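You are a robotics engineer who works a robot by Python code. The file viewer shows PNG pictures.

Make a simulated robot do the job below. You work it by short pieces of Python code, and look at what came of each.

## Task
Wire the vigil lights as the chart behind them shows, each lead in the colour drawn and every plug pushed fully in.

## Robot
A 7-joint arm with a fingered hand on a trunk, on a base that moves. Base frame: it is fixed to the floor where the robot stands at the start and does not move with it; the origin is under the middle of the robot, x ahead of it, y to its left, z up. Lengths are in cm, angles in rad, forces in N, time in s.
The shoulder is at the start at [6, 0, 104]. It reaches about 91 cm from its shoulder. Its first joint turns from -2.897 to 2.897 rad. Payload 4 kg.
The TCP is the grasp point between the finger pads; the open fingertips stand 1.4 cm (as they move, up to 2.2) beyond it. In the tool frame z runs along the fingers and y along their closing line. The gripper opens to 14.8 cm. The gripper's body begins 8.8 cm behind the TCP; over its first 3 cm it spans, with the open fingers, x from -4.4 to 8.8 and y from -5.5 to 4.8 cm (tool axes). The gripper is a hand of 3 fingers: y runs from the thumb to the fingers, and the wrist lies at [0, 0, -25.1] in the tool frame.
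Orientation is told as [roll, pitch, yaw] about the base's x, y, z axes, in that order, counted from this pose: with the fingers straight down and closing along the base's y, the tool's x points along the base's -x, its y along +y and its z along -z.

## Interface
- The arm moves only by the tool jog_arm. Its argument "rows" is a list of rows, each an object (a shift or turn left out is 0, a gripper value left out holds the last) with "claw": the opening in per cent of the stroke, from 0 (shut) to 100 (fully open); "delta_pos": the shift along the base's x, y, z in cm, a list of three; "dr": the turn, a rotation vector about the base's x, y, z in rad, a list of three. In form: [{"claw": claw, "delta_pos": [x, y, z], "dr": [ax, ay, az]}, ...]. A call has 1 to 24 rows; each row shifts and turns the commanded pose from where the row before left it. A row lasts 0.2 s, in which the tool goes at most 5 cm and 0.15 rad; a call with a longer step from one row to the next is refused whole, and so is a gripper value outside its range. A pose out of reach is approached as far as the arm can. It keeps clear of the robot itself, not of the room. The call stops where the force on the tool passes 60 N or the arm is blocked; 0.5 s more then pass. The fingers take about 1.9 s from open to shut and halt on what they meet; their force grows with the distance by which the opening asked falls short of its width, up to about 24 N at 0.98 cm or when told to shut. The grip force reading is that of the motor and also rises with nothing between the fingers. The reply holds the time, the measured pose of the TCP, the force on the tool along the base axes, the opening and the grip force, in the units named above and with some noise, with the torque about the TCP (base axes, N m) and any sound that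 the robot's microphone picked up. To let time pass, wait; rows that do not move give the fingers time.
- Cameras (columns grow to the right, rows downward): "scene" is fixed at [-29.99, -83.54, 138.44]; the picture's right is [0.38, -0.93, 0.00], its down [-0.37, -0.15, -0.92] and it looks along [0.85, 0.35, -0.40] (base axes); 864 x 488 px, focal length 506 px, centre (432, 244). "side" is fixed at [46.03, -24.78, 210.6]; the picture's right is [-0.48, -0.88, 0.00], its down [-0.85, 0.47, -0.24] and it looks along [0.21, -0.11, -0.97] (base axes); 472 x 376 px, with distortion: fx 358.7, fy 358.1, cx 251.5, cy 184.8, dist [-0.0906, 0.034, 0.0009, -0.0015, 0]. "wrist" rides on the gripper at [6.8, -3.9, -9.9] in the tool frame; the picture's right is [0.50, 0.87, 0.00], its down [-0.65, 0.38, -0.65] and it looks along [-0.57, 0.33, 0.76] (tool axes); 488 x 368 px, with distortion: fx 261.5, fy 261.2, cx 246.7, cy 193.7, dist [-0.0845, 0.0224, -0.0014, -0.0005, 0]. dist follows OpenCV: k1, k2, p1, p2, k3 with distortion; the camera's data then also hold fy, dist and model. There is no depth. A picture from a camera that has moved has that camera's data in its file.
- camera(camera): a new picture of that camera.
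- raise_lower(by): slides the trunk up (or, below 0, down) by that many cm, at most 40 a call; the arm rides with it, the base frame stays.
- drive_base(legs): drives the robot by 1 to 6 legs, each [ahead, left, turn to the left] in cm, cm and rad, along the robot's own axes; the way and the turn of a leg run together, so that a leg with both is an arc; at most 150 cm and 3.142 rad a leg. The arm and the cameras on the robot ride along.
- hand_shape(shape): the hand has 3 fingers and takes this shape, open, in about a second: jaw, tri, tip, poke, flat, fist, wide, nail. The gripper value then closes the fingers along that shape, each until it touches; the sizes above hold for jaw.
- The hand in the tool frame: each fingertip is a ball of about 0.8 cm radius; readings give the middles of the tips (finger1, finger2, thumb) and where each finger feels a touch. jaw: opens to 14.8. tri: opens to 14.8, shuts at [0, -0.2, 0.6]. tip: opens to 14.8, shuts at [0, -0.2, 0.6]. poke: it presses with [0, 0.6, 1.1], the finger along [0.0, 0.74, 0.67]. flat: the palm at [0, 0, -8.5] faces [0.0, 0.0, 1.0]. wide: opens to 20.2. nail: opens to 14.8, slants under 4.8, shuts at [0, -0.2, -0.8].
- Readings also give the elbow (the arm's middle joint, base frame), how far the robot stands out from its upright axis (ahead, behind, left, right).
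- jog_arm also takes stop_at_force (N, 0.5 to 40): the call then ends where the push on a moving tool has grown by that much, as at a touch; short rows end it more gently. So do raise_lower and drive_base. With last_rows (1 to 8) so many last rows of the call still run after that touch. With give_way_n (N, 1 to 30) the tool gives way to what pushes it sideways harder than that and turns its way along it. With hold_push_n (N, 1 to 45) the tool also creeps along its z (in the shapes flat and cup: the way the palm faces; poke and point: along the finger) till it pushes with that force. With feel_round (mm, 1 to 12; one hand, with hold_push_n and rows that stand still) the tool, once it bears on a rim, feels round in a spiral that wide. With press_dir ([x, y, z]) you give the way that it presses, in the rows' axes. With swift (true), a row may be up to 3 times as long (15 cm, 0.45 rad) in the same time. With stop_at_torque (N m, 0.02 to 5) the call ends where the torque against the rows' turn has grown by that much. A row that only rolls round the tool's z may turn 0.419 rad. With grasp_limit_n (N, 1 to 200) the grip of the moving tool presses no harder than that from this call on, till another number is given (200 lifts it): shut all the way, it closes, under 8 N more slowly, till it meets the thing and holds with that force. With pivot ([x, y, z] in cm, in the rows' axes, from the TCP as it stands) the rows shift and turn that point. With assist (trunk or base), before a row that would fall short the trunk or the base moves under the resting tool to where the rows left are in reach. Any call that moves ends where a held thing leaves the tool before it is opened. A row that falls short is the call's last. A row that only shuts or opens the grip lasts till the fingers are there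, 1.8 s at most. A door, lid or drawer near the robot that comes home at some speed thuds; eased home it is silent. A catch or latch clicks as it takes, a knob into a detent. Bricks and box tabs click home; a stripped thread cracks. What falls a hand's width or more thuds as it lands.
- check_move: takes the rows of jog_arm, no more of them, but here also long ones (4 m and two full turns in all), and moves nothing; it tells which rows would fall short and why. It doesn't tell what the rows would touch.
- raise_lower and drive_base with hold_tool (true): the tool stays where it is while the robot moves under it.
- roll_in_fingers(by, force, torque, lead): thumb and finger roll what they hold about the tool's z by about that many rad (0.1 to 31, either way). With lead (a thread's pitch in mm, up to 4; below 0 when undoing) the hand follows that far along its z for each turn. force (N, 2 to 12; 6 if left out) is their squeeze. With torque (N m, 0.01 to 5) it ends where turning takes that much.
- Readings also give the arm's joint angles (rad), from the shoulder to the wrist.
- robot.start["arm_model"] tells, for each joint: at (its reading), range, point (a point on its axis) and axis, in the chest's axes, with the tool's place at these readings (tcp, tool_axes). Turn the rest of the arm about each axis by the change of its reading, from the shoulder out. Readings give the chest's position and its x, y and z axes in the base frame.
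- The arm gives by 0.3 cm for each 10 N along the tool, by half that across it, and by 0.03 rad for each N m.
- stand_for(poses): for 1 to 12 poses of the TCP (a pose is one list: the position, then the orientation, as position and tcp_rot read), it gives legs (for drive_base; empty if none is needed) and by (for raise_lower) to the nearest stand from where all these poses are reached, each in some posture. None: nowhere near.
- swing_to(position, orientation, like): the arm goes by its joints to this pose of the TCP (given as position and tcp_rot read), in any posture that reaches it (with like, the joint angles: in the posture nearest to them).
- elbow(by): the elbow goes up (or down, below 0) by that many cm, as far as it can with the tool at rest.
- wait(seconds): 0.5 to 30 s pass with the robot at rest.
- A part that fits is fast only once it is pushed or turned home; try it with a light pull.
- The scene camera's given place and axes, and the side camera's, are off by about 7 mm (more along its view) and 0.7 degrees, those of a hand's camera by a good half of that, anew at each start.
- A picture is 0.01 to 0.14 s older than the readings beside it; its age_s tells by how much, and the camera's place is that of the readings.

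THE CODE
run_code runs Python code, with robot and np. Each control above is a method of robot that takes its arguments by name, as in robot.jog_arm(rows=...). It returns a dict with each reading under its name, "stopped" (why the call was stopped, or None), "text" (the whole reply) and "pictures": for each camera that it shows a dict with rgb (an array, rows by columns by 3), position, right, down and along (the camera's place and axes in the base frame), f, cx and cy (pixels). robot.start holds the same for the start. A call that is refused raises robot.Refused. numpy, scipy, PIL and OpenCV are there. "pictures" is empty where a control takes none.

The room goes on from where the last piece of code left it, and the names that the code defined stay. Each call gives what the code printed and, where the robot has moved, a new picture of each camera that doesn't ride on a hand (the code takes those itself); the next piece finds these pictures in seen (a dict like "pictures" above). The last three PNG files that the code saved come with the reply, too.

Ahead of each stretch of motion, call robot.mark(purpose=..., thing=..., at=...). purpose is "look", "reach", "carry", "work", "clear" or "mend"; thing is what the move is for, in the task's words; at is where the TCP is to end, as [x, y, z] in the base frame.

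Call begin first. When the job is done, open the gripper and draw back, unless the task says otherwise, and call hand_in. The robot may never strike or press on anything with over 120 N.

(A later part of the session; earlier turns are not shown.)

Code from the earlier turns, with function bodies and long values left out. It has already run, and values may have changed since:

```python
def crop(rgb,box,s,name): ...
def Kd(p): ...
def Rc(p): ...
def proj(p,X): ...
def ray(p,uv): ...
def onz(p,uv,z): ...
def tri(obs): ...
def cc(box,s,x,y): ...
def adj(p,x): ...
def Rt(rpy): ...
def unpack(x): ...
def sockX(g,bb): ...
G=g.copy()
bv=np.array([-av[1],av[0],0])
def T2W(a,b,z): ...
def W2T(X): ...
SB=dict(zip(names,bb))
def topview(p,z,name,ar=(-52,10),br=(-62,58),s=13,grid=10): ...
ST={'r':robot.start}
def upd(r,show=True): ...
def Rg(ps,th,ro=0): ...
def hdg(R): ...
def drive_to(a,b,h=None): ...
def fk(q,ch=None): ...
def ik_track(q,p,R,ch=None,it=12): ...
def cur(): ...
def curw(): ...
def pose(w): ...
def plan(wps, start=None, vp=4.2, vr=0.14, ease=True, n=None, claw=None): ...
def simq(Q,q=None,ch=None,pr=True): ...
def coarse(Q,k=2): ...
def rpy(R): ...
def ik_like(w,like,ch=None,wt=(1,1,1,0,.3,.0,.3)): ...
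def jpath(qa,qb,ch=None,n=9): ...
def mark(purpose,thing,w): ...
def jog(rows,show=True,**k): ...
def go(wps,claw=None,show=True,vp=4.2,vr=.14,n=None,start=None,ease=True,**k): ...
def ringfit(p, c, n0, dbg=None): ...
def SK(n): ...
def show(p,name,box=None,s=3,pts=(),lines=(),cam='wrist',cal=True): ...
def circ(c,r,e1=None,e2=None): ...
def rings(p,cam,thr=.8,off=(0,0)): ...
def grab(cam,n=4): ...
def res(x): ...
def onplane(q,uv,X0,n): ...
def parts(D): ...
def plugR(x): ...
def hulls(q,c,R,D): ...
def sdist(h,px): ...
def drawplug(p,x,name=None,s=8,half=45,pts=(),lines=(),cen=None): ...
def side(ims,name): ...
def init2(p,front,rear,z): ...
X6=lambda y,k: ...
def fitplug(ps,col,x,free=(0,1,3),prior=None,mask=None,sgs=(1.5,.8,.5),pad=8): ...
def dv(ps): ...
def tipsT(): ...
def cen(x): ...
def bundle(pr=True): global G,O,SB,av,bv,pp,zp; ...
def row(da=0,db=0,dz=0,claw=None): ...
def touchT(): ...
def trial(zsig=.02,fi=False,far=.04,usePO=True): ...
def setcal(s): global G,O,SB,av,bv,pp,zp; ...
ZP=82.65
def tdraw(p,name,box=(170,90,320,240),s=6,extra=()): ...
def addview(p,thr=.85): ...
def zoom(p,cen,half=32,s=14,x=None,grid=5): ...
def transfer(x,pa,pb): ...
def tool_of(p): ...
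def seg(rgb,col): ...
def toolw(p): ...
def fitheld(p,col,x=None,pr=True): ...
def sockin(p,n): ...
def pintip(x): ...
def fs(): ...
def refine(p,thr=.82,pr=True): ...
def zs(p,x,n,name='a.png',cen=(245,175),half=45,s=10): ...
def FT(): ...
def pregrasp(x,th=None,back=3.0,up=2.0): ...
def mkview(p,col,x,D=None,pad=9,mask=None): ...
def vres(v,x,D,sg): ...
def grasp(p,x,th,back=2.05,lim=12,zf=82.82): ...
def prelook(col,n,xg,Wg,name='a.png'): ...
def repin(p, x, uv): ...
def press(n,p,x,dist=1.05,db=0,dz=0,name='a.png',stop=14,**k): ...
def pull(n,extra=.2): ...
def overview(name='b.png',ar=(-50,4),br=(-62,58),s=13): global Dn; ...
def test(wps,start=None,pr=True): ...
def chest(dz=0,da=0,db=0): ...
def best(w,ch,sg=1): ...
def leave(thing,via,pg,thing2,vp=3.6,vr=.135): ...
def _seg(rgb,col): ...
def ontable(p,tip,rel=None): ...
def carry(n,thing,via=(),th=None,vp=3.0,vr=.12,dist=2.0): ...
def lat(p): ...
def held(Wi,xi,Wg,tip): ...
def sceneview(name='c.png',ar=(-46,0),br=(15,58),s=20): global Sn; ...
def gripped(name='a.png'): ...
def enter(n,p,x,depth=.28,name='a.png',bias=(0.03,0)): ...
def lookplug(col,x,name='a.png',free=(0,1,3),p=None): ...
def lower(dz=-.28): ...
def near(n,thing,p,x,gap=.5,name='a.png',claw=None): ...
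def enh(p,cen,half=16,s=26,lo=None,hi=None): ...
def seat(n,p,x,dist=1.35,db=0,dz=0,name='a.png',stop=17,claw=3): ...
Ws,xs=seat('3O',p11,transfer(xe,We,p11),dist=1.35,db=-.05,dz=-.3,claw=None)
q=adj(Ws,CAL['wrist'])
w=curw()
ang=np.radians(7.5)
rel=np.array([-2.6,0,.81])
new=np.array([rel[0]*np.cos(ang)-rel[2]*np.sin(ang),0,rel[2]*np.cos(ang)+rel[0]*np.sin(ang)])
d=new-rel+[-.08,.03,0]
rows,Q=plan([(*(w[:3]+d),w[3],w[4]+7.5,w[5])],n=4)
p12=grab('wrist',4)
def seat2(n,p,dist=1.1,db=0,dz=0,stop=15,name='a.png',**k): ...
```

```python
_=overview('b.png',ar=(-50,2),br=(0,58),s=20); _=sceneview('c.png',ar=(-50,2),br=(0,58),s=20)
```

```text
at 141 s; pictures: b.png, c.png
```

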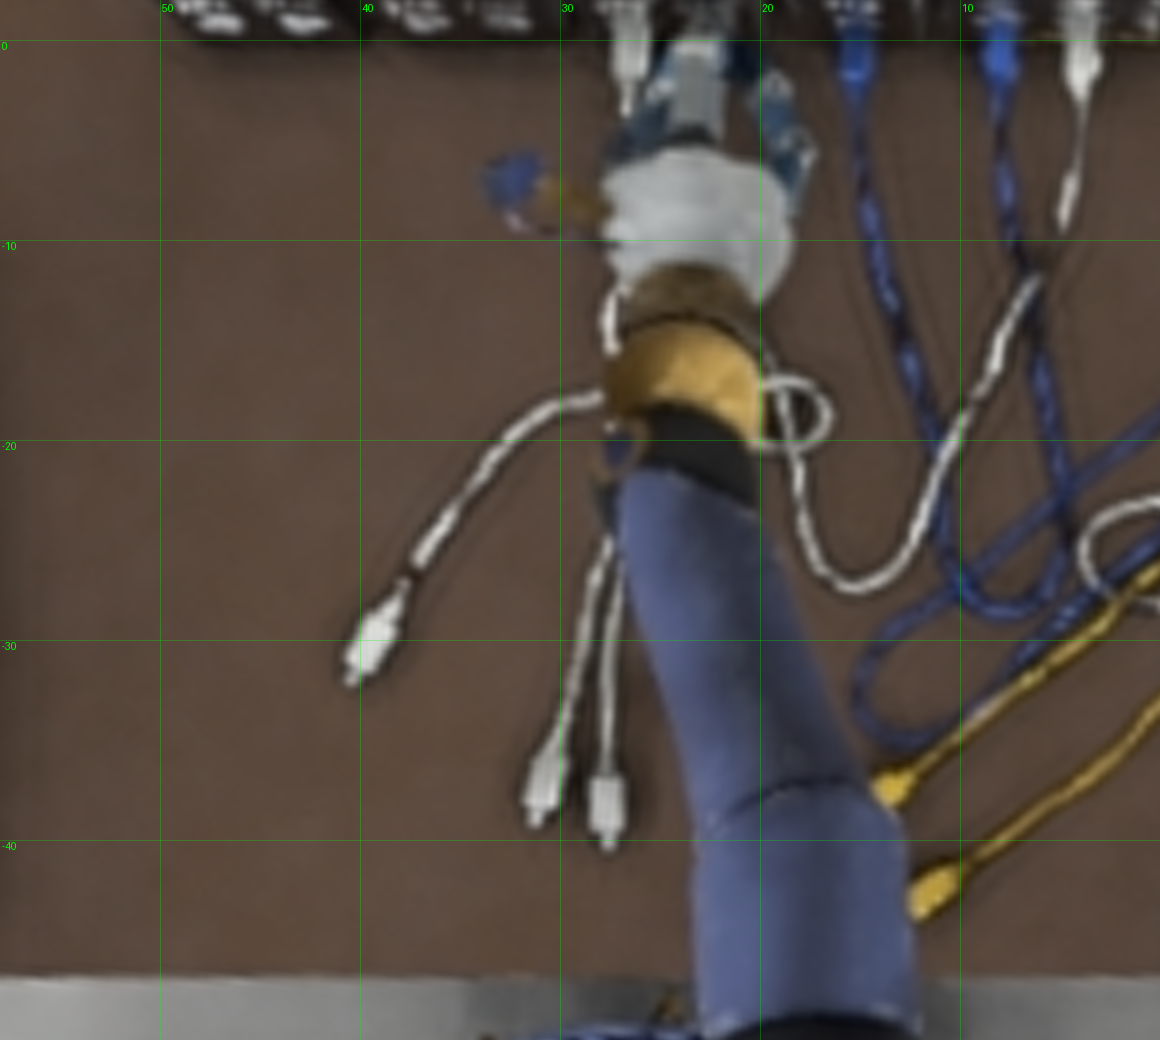

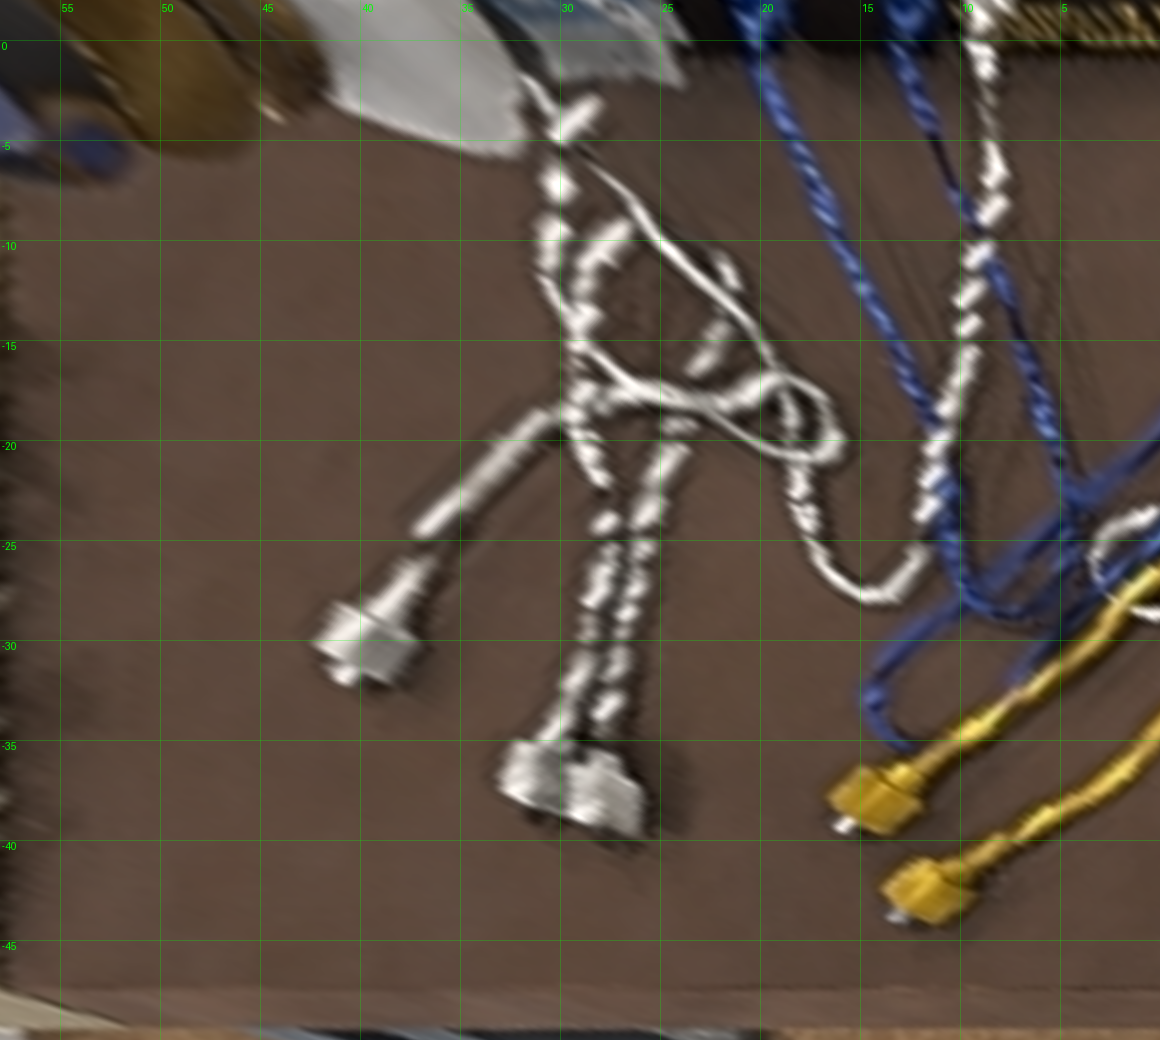

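```python
ps=148; xp=np.array([*(np.array([-30.2,39.5])+1.3*dv(ps)),ZP,ps,0,0]); pg=pregrasp(xp,54); print(np.round(pg,1))
via=[(-9,25,91,25,54),(-18,31,91,90,52)]
Q=test(via+[pg])
gp=xp[:2]-2.05*dv(ps)
Q=test(via+[pg,(*gp,82.8,ps,54),(gp[0]+.5,gp[1]+.5,86,ps-5,54),(-22,44,88,80,54),(-10,46.5,87,10,54),(-5.2,46,86.4,0,54),(-2,46,86.4,0,54)])
```

```text
[-27.1  37.5  84.9 148.   54. ]
0 [-2.  21.9 86.4 -0.2 60.7 -0.2] [ 0.71  1.04  0.74  1.61  0.28 -0.38  0.12] 0.000 elb [-49.  14. 119.]
3 [-7.6 24.3 90.5 18.6 54.9 -0. ] [0.92 0.92 0.89 1.7  0.13 0.   0.06] 0.000 elb [-54.  12. 122.]
6 [-11.8  26.7  91.   42.1  53.1   0. ] [ 1.06  1.05  1.08  1.61 -0.03  0.42 -0.16] 0.000 elb [-56.   7. 119.]
9 [-14.9  28.7  91.   65.6  52.3   0. ] [ 1.02  1.18  1.15  1.39 -0.12  0.88 -0.38] 0.000 elb [-54.   7. 115.]
12 [-17.9  30.9  91.   89.2  52.    0. ] [ 0.87  1.27  1.17  1.12 -0.19  1.31 -0.59] 0.000 elb [-50.  10. 113.]
15 [-21.4  33.4  89.8 112.7  52.3   0. ] [ 0.68  1.35  1.17  0.9  -0.27  1.67 -0.81] 0.000 elb [-46.  14. 110.]
18 [-25.1  36.1  86.7 136.2  53.3   0. ] [ 0.49  1.44  1.14  0.73 -0.39  1.93 -1.07] 0.000 elb [-43.  19. 107.]
20 [-27.1  37.5  84.9 148.   54.    0. ] [ 0.39  1.47  1.11  0.7  -0.45  2.01 -1.2 ] 0.012 elb [-42.  22. 106.]
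20 rows; every row is in reach

0 [-2.  21.9 86.4 -0.2 60.7 -0.2] [ 0.71  1.04  0.74  1.61  0.28 -0.38  0.12] 0.000 elb [-49.  14. 119.]
3 [-7.6 24.3 90.6 18.7 54.9 -0. ] [0.92 0.92 0.89 1.7  0.13 0.01 0.06] 0.000 elb [-54.  12. 122.]
6 [-11.9  26.7  91.   42.4  53.1   0. ] [ 1.06  1.05  1.08  1.61 -0.04  0.43 -0.17] 0.000 elb [-56.   7. 119.]
9 [-14.9  28.8  91.   66.1  52.3   0. ] [ 1.01  1.18  1.15  1.39 -0.12  0.89 -0.39] 0.000 elb [-54.   7. 115.]
12 [-18.   31.   91.   89.8  52.    0. ] [ 0.86  1.27  1.17  1.12 -0.19  1.32 -0.6 ] 0.000 elb [-50.  10. 112.]
15 [-20.6  32.9  90.2 113.5  52.5   0. ] [ 0.63  1.38  1.16  0.77 -0.27  1.75 -0.84] 0.000 elb [-45.  15. 109.]
17 [-22.2  34.1  89.  129.4  53.1   0. ] [ 0.41  1.46  1.11  0.43 -0.35  2.01 -1.06] 0.053 elb [-42.  22. 106.]
18 [-23.2  34.9  88.  137.3  53.5   0. ] [ 0.35  1.46  1.05  0.41 -0.36  2.01 -1.17] 0.318 elb [-41.  24. 106.]
19 [-25.   36.1  86.5 145.2  53.9   0. ] [ 0.25  1.5   0.96  0.32 -0.35  2.01 -1.3 ] 0.305 elb [-41.  27. 104.]
21 [-29.4  39.4  84.4 146.1  54.    0. ] [ 0.47  1.36  0.99  0.97 -0.3   1.82 -1.18] 0.000 elb [-43.  20. 109.]
24 [-27.   41.3  87.3 122.8  54.    0. ] [ 0.64  1.26  1.03  1.2  -0.13  1.51 -0.92] 0.000 elb [-46.  15. 112.]
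27 [-24.4  42.9  87.9  99.1  54.    0. ] [ 0.79  1.16  1.05  1.48 -0.01  1.08 -0.73] 0.000 elb [-49.  12. 116.]
30 [-21.4  44.2  88.   75.4  54.    0. ] [ 0.88  1.07  1.06  1.74  0.12  0.6  -0.56] 0.000 elb [-52.  11. 118.]
33 [-18.3  45.4  87.8  51.6  54.    0. ] [ 0.86  1.    1.07  1.95  0.26  0.09 -0.4 ] 0.000 elb [-52.  12. 121.]
36 [-14.3  46.3  87.4  27.9  54.    0. ] [ 0.67  0.94  1.01  2.    0.48 -0.38 -0.22] 0.000 elb [-50.  17. 122.]
39 [-8.  46.3 86.7  4.2 54.   0. ] [ 0.35  0.96  0.87  1.77  0.83 -0.7  -0.16] 0.000 elb [-46.  25. 121.]
41 [-2.  46.  86.4  0.  54.   0. ] [ 0.24  1.06  0.8   1.49  1.   -0.66 -0.32] 0.000 elb [-44.  28. 118.]
41 rows; would fall short: row 9 (row 9: joint 6 at its end (1 is at the shoulder); short by 1.1 cm and 0.122 rad; another posture of the arm reaches the last pose; with assist the robot looks for a place from which the rows are in reach)
at 141 s; pictures: scene, side
```

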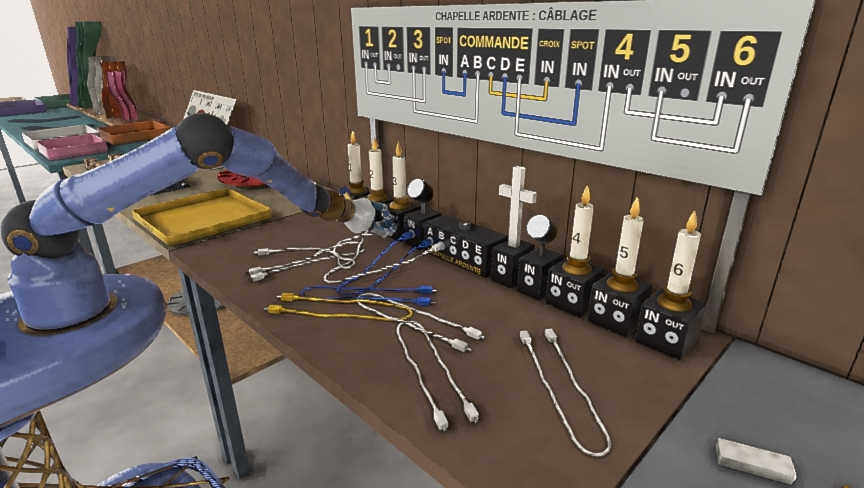

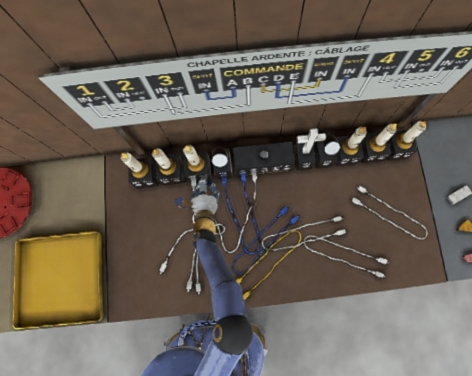

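```python
pg=pregrasp(xp,53,back=2.5); via=[(-10,25,91,25,54),(-21.5,32,90.5,90,52)]
w=curw(); rows,Q=plan(via+[pg]); q=simq(Q,pr=False); print(q.round(2)); print(robot.check_move(rows=coarse(Q,1))['text'].split('fingertips')[0])
if q[5]<2.0:
    leave('white lead into 3 OUT',via,pg,'white lead, plug for 1 IN'); Wp,xp=lookplug('white',xp)
```

```text
[ 0.43  1.46  1.16  0.78 -0.48  1.97 -1.17]
every row is in reach

t 147.2 stop None | pinch [-27.66  37.81  84.87] psi 148.1 th 53.2 roll 0.4 | F(abz) [ 0.2  0.8 -0.2] w 3.1 gf 0.2 q [ 0.42  1.44  1.11  0.78 -0.44  1.97 -1.18]
   joints allow a turn about the tool's z of [4.712, -1.92]
plug [-31.33  40.15  82.65 151.66   0.     0.  ] rms 0.13 tool(cam) [-27.58  37.87  84.91 147.78  53.29   0.25] read [-27.66  37.81  84.87 148.05  53.22   0.37]
model pin px [257.1 128.9] relief end px [222.1 181.1]
at 147 s; pictures: scene, side, a.png
```

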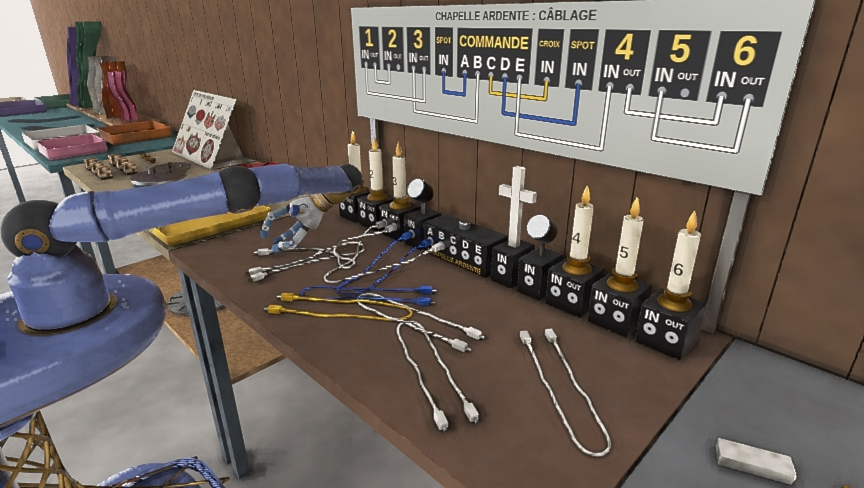

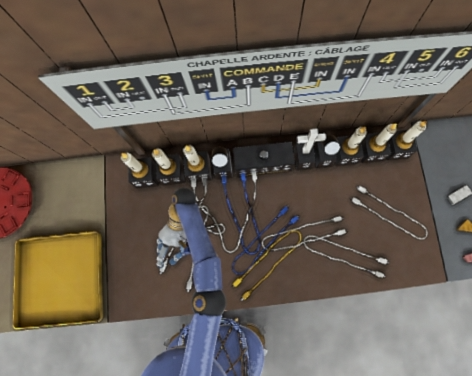

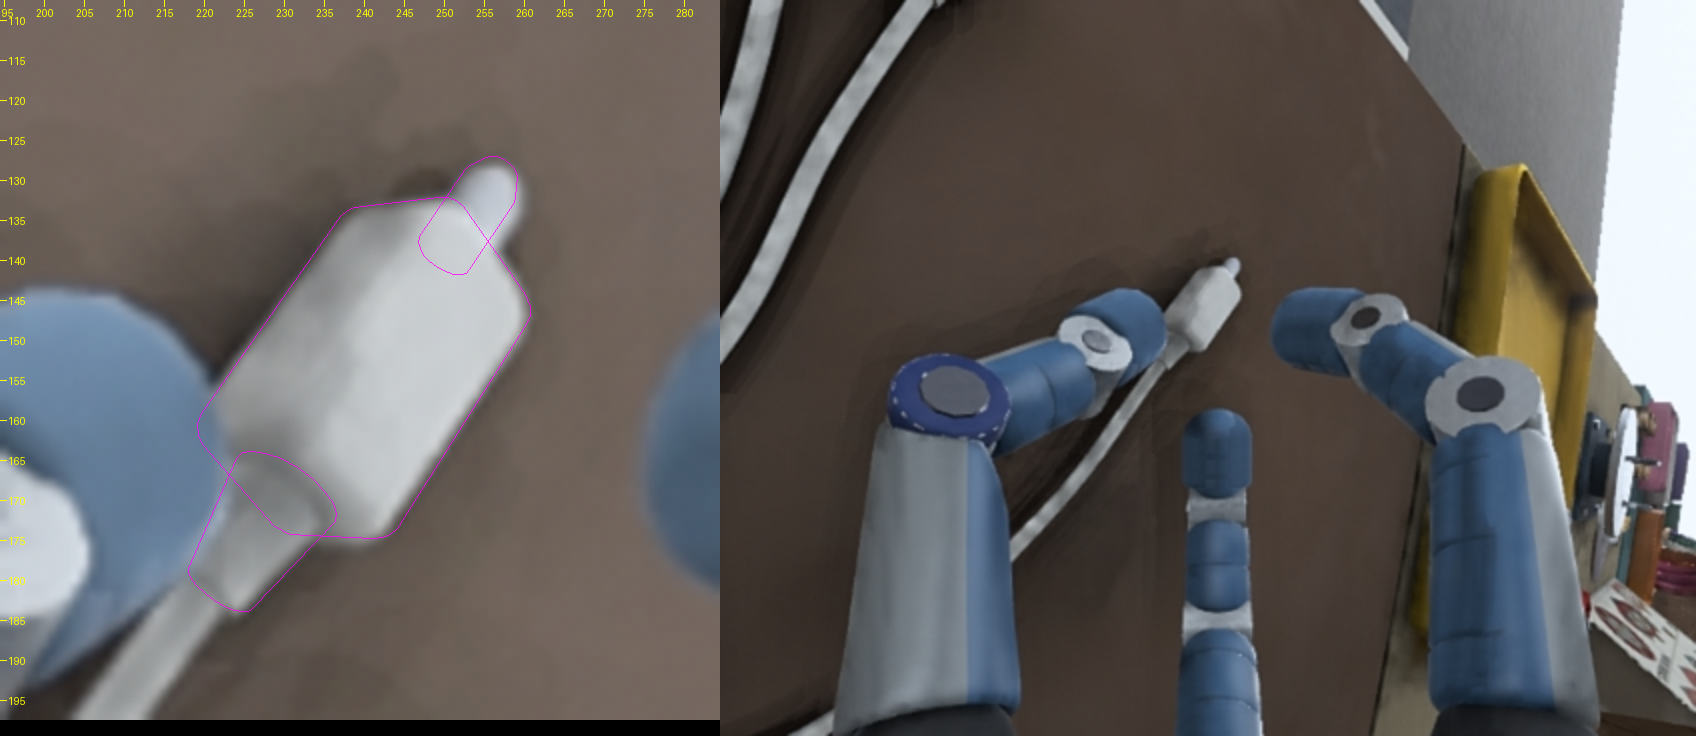

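```python
grasp(Wp,xp,55,zf=82.76); Wg=gripped()
```

```text
t 149.9 stop None | pinch [-29.56  39.33  82.72] psi 151.5 th 54.4 roll -0.0 | F(abz) [-0.6  0.4  0.1] w 1.54 gf 5.2 q [ 0.44  1.47  1.13  0.88 -0.48  1.93 -1.18]
   mean force [-0.51, 0.06, 1.21]
   touch [None, [-0.86, 0.36, 0.5], [-0.38, -0.99, 0.71]]
   joints allow a turn about the tool's z of [4.712, -1.92]
   t 149.9 w 1.54 gf 5.2 r [0.76 1.42 1.4 ] z [0.19 0.51 0.5 ] tipz [84.13 82.89 82.75] touch [None, [-29.19, 39.97, 82.87], [-29.88, 38.74, 82.54]] mF [-0.51, 0.06, 1.21]
[-0.5 -0.1  1.2]
model pin px [263.6 151.8] relief end px [221.4 212.5]
at 150 s; pictures: scene, side, a.png
```

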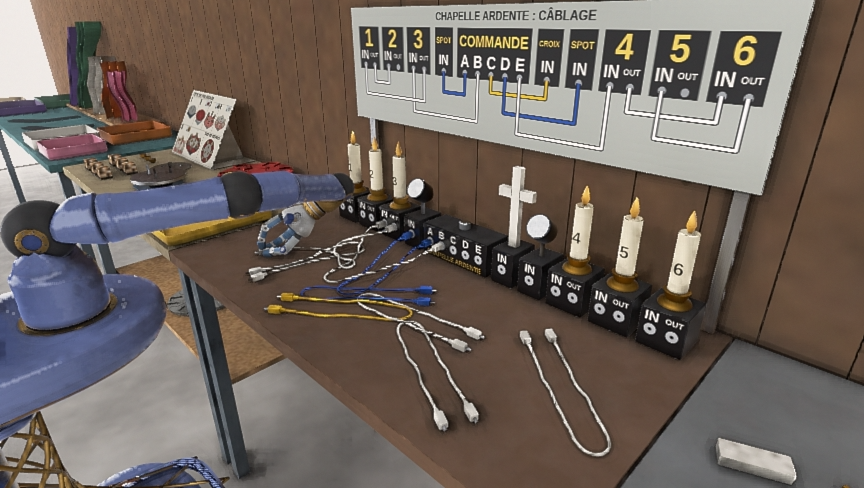

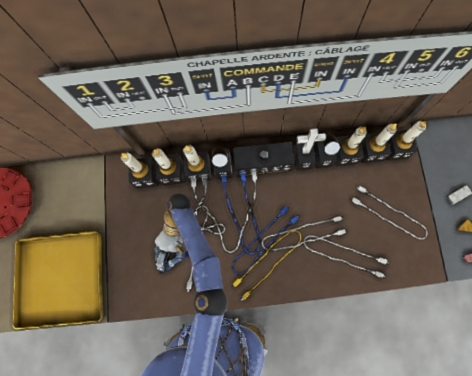

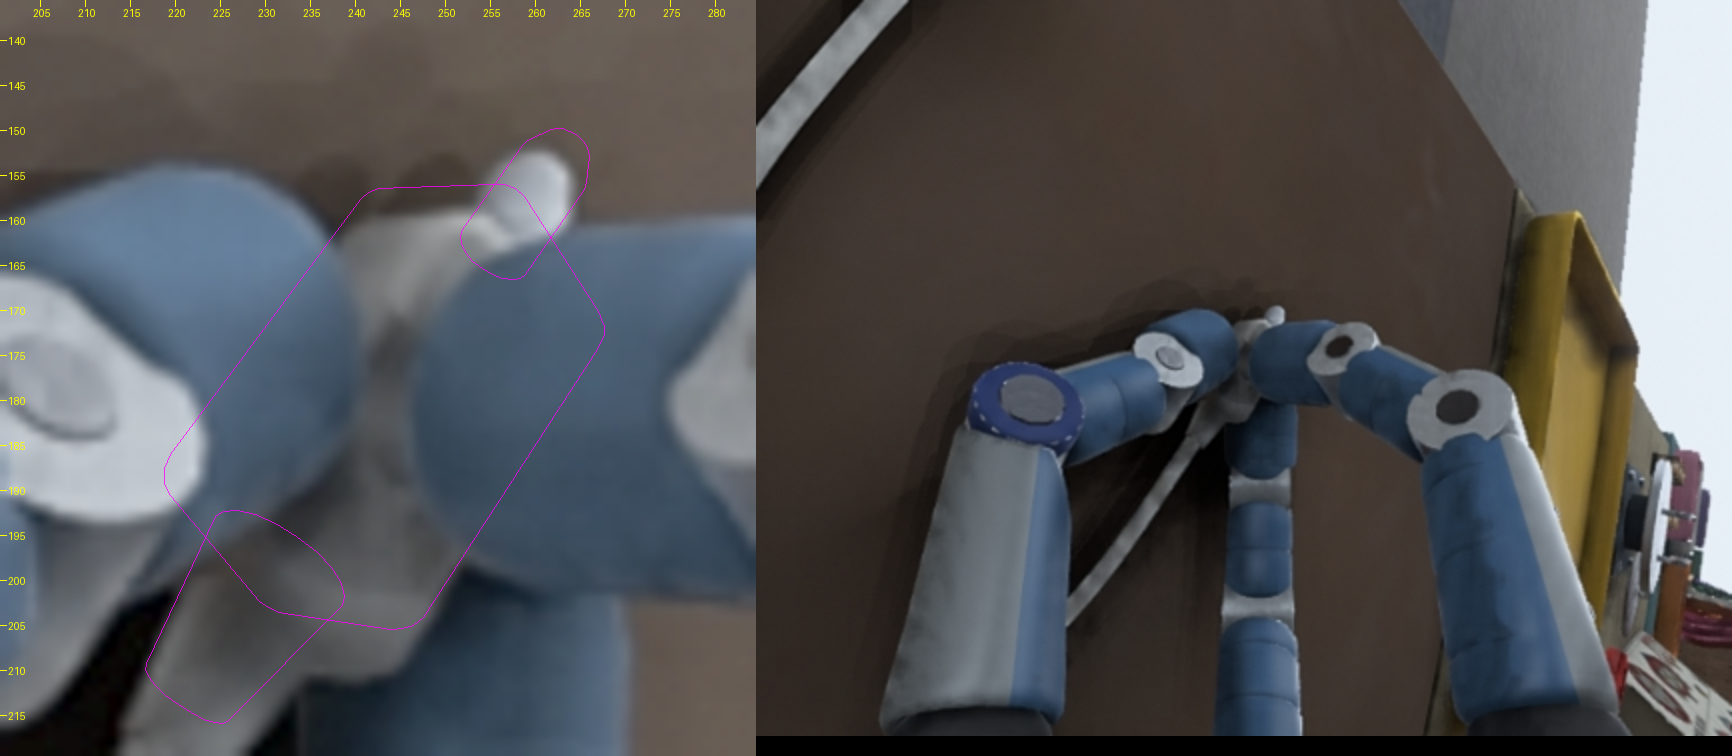

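```python
r=robot.camera(camera='wrist'); print(r['text'][:700]); side([enh(Wg,(243,183),42,9),enh(r['pictures']['wrist'],(243,183),42,9)],'a.png')
```

```text
taken
at 150 s; pictures: a.png
```

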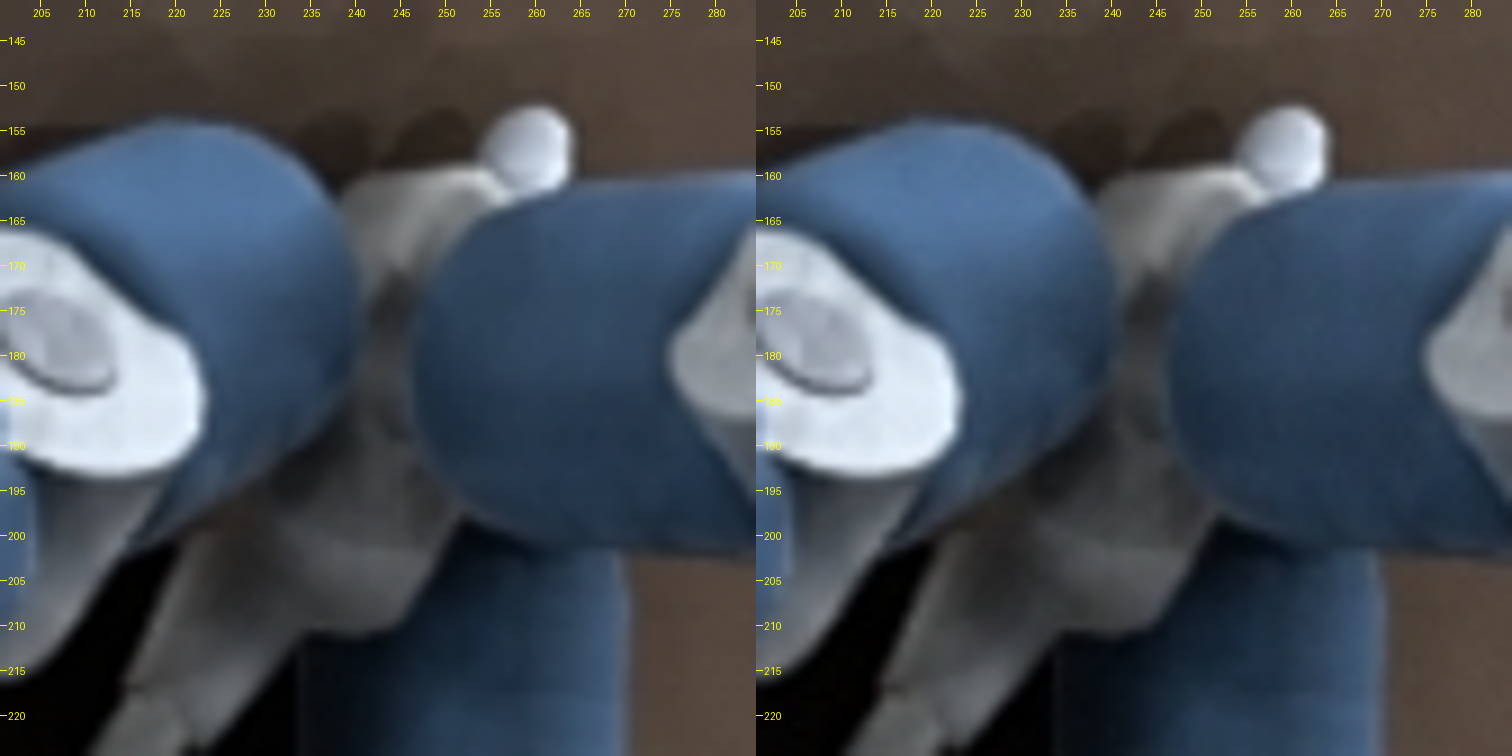

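```python
jog([row(claw=3.5),row(),row()],grasp_limit_n=12); fs(); print(FT()); Wg=grab('wrist',3); side([enh(Wg,(243,183),42,9)],'a.png')
```

```text
t 150.6 stop None | pinch [-29.56  39.33  82.73] psi 151.5 th 54.4 roll -0.0 | F(abz) [0.  1.  0.9] w 1.51 gf 5.3 q [ 0.44  1.47  1.13  0.88 -0.48  1.93 -1.18]
   mean force [0.19, 0.35, 0.85]
   touch [None, [-0.9, 0.26, 0.49], [-0.31, -1.01, 0.61]]
   joints allow a turn about the tool's z of [4.712, -1.92]
   t 150.6 w 1.51 gf 5.3 r [0.9  1.47 1.4 ] z [0.33 0.54 0.5 ] tipz [84.17 82.73 82.76] touch [None, [-29.17, 39.88, 82.82], [-29.86, 38.67, 82.65]] mF [0.19, 0.35, 0.85]
[0.  0.4 0.8]
at 151 s; pictures: scene, side, a.png
```

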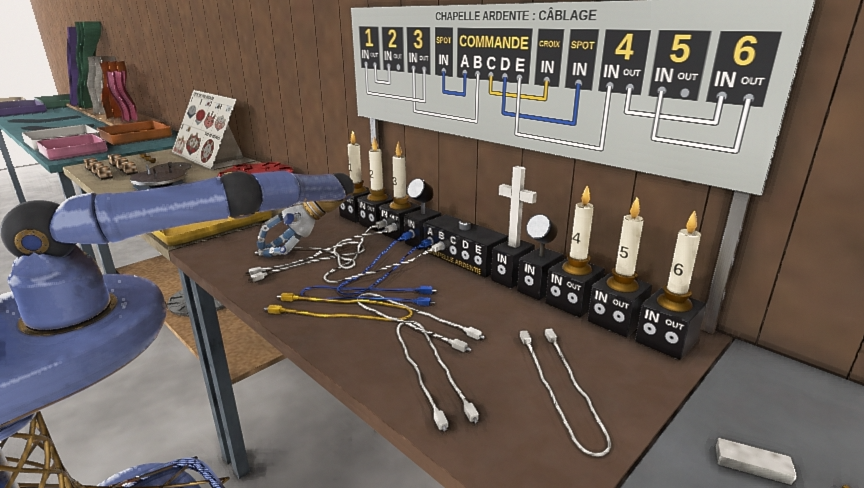

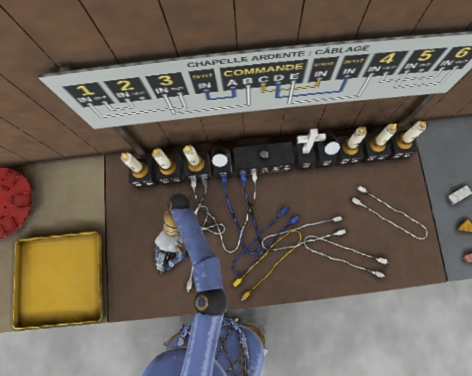

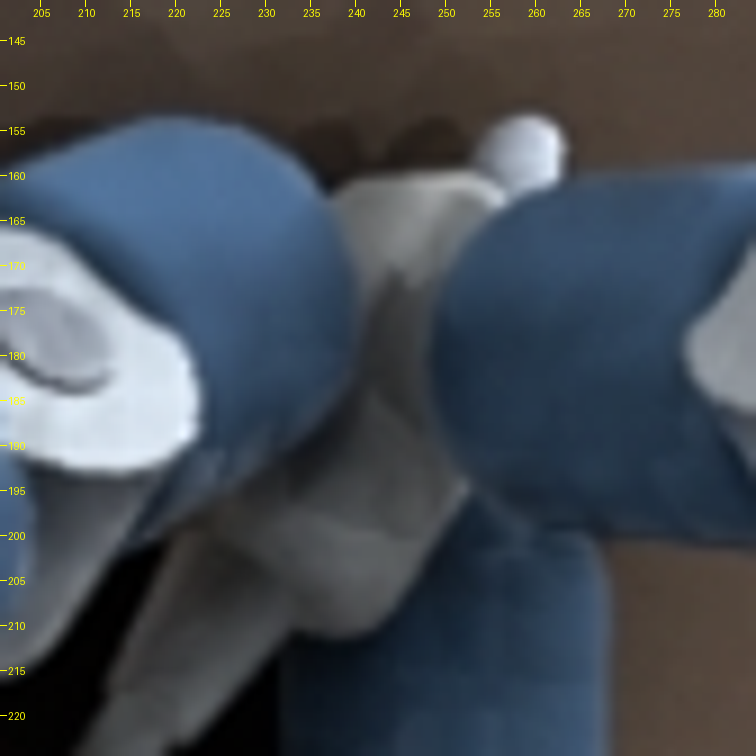

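```python
mark('carry','white lead, plug for 1 IN',(-5.2,45.9,86.4,0,55))
jog([row(dz=.2),row(dz=.3,claw=1.2),row(dz=.3),row(),row()],grasp_limit_n=12); fs(); print(FT()); Wg2=grab('wrist',3); side([enh(Wg,(243,183),42,9),enh(Wg2,(243,183),42,9)],'a.png')
```

```text
t 151.7 stop None | pinch [-29.75  39.26  83.47] psi 151.5 th 54.4 roll -0.0 | F(abz) [-0.2  0.2 -0.5] w 1.51 gf 5.3 q [ 0.44  1.46  1.14  0.89 -0.47  1.93 -1.18]
   mean force [0.14, -0.04, -0.1]
   touch [None, [-1.07, 0.25, 0.51], [-0.28, -0.86, 0.56]]
   joints allow a turn about the tool's z of [4.712, -1.92]
   t 151.7 w 1.51 gf 5.3 r [0.9  1.47 1.4 ] z [0.33 0.54 0.5 ] tipz [84.91 83.47 83.5 ] touch [None, [-29.26, 39.85, 83.42], [-30.01, 38.71, 83.5]] mF [0.14, -0.04, -0.1]
[ 0.1  0.  -0.1]
at 152 s; pictures: scene, side, a.png
```

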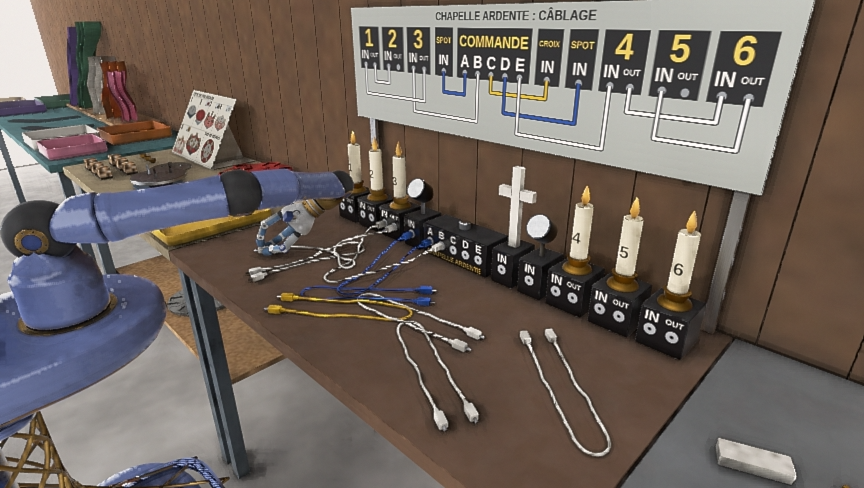

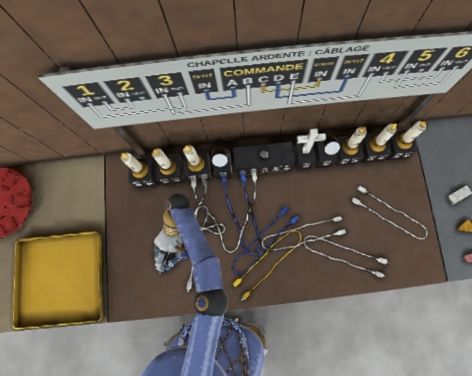

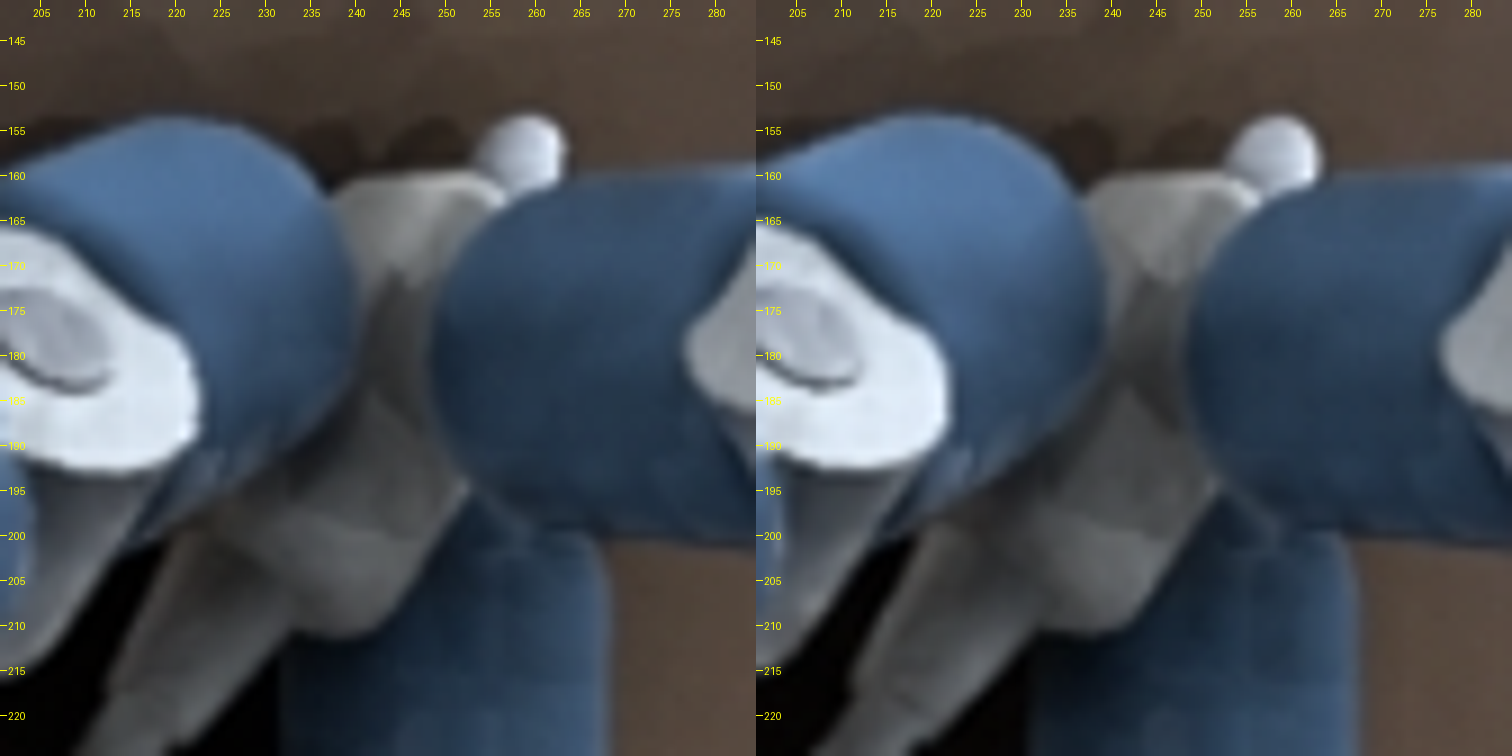

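```python
jog([row(dz=.1),row(dz=.1),row(),row()],grasp_limit_n=16); fs(); print(FT()); Wg3=grab('wrist',3); side([enh(Wg2,(243,183),42,9),enh(Wg3,(243,183),42,9)],'a.png'); print(ST['r']['text'])
```

```text
t 152.6 stop None | pinch [-29.62  39.16  83.65] psi 151.5 th 54.4 roll -0.0 | F(abz) [-0.2 -0.7  0.2] w 1.5 gf 7.0 q [ 0.45  1.46  1.14  0.9  -0.47  1.93 -1.17]
   mean force [-0.52, 0.27, -0.14]
   touch [None, [-0.86, 0.3, 0.49], [-0.28, -0.93, 0.5]]
   joints allow a turn about the tool's z of [4.712, -1.92]
   t 152.6 w 1.5 gf 7.0 r [0.55 1.47 1.38] z [0.03 0.54 0.61] tipz [84.98 83.65 83.58] touch [None, [-29.25, 39.75, 83.78], [-29.85, 38.53, 83.68]] mF [-0.52, 0.27, -0.14]
[-0.6  0.  -0.1]
clock: 152.6
position: [63.74, 1.86, 84.55]
tcp_rot: [0.61, 0.781, -0.114]
contact_force: [-0.5, -0.6, 0.2]
mean force: [-0.52, 0.27, -0.14]
torque: [-0.01, -0.01, 0.03]
width: 1.5
grasp_force: 7.0
shape: jaw
fingertips: [[0.5, 0.24, 0.03], [-1.26, 0.75, 0.54], [-0.07, -1.38, 0.61]]
touch: [-, [-0.86, 0.3, 0.49], [-0.28, -0.93, 0.5]]
joint angles: [0.447, 1.457, 1.136, 0.897, -0.468, 1.93, -1.173]
elbow: [44.79, -9.96, 106.04]
joints allow a turn about the tool's z of: [4.712, -1.92]
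trunk travel left (down, up): [-47.5, 11.5]
robot x, y, heading: [14.4, 14.82, -0.389]
stands out: [74.1, 33.2, 32.1, 27.0]
chest position: [14.46, 14.88, 103.93]
chest axes: [[0.9245, -0.3813, -0.0002], [0.3813, 0.9245, -0.0001], [0.0002, 0.0, 1.0]]
at 153 s; pictures: scene, side, a.png
```

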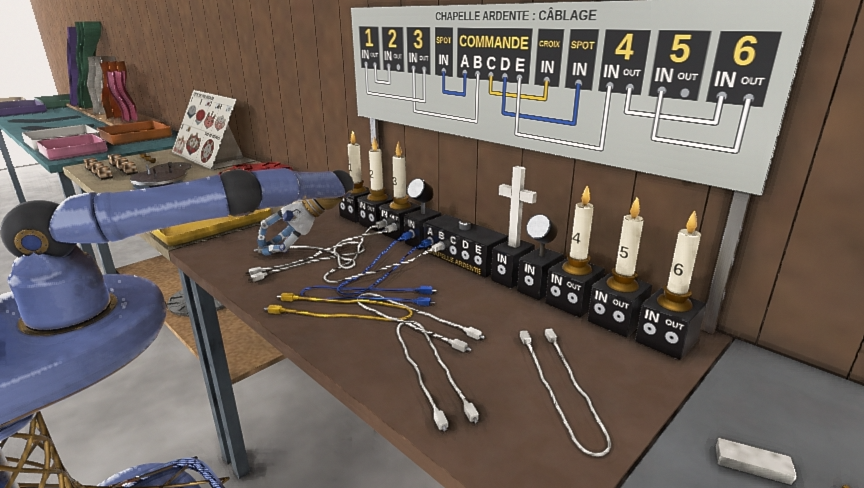

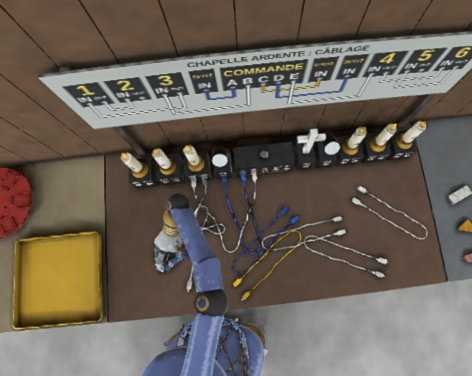

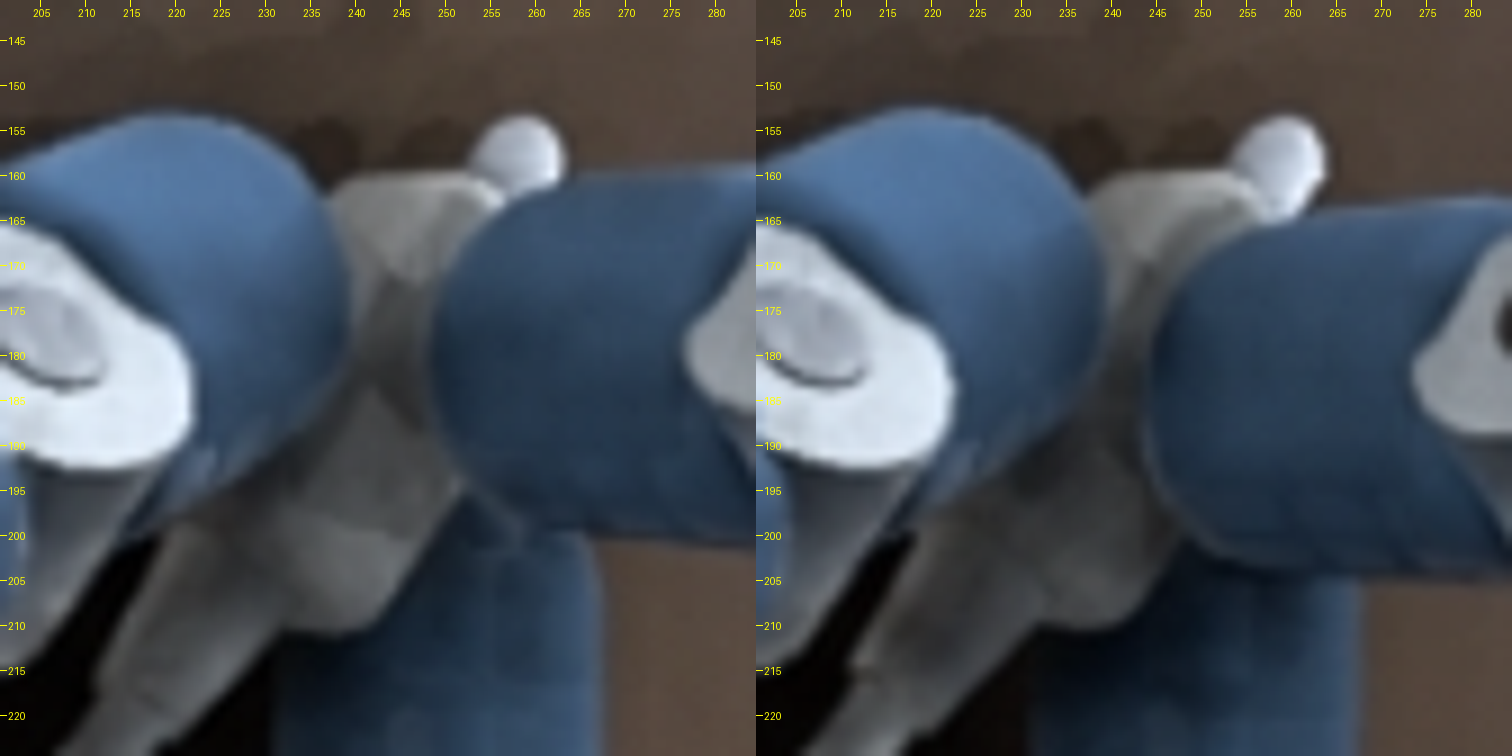

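```python
xg=ontable(Wg,(260.3,155),(216.5,220)); print(xg.round(2))
w=curw(); ST['thg']=54.4
carry('1I','white lead, plug for 1 IN',via=[(w[0]+.5,w[1]+.6,86.3,143,54.4),(-23,44,88,80,54.4),(-11,46.5,87,10,54.4)])
Wi,xi=prelook('white','1I',xg,Wg)
```

```text
pin from pinch: along 2.75 left 0.11 down 0.15 yaw 1.0
[-31.11  39.96  82.72 152.49   0.     0.  ]
t 159.4 stop None | pinch [-5.26 45.81 86.72] psi 0.3 th 54.7 roll -0.4 | F(abz) [ 0.   0.  -0.2] w 1.44 gf 7.5 q [ 0.18  0.92  0.65  1.65  0.92 -0.62 -0.09]
   mean force [0.28, 0.2, 0.0]
   touch [None, [-0.81, 0.39, 0.46], [-0.28, -0.93, 0.48]]
   joints allow a turn about the tool's z of [4.189, -6.283]
   t 159.4 w 1.44 gf 7.5 r [0.52 1.49 1.32] z [0.07 0.52 0.49] tipz [88.01 86.77 86.74] touch [None, [-5.27, 45.07, 86.95], [-5.37, 46.47, 86.76]] mF [0.28, 0.2, 0.0]
refine ['1I'] [0.06 0.02 0.05] res 0.12
as gripped [-3.46 45.88 86.55  1.36  0.3  -0.53] pin [-2.46 45.91 86.56] socket 45.98 85.95 pin px [260.3 155. ]
at 160 s; pictures: scene, side, a.png
```

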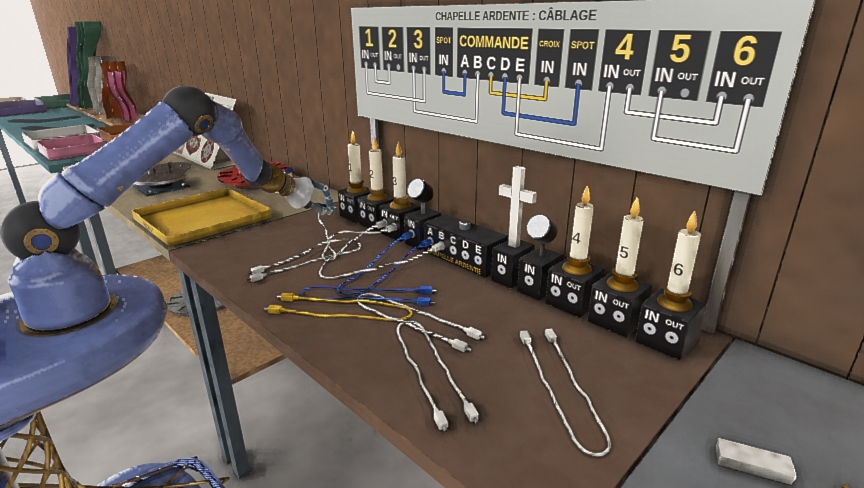

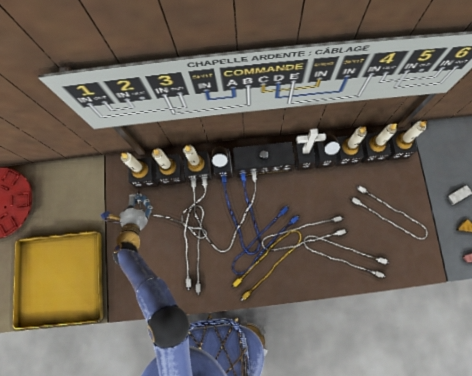

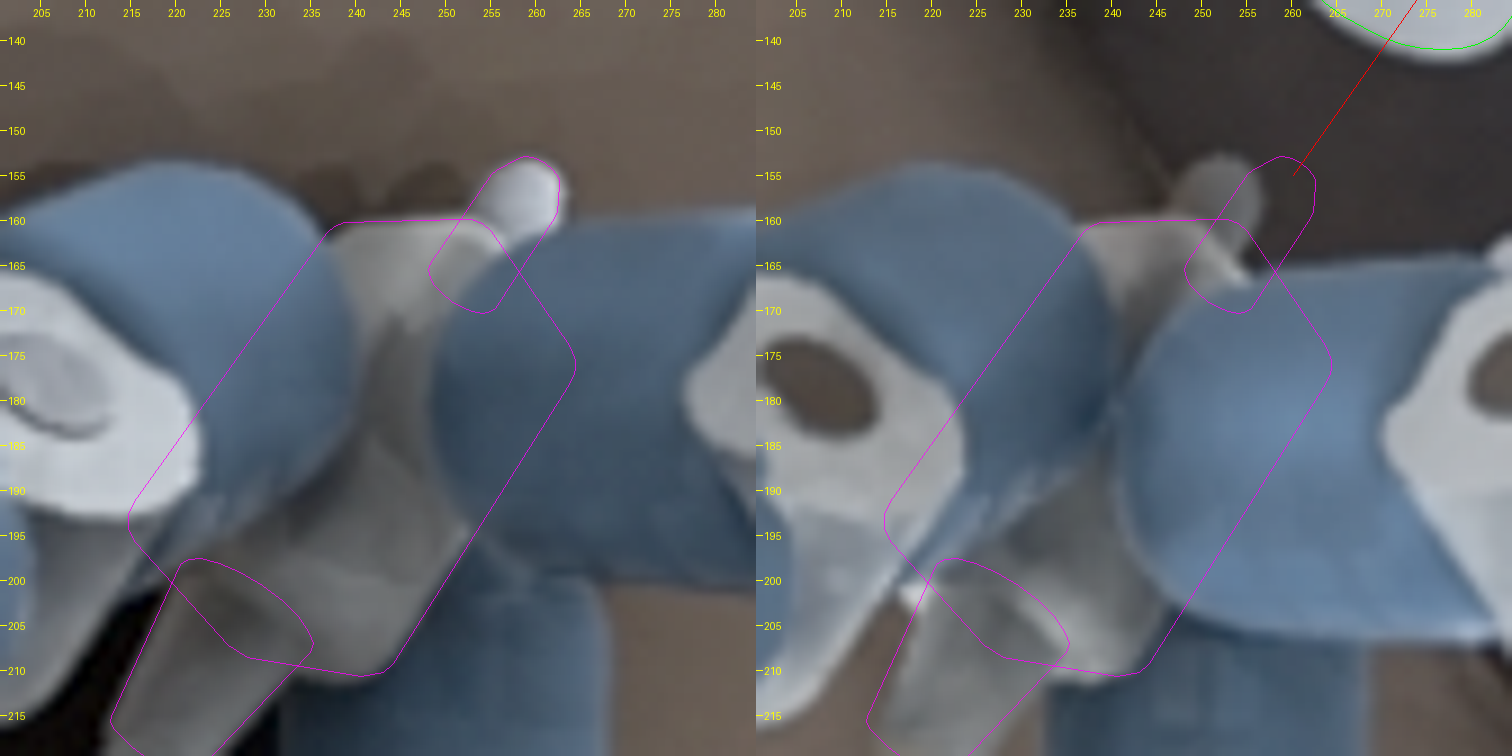

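```python
Wi=refine(grab('wrist',8)); side([enh(Wg,(238,190),45,9),enh(Wi,(238,190),45,9,lo=20,hi=170)],'a.png'); print(lat(Wg),lat(Wi),ST['r']['fingertips'],Wg['state']['fingertips'])
```

```text
refine ['1I'] [0.06 0.02 0.05] res 0.12
-0.008141108675446509 -0.07300326799712378 [[0.45, 0.27, 0.07], [-1.26, 0.8, 0.52], [-0.07, -1.32, 0.49]] [[0.75, 0.5, 0.33], [-1.26, 0.75, 0.54], [-0.02, -1.4, 0.5]]
at 160 s; pictures: a.png
```

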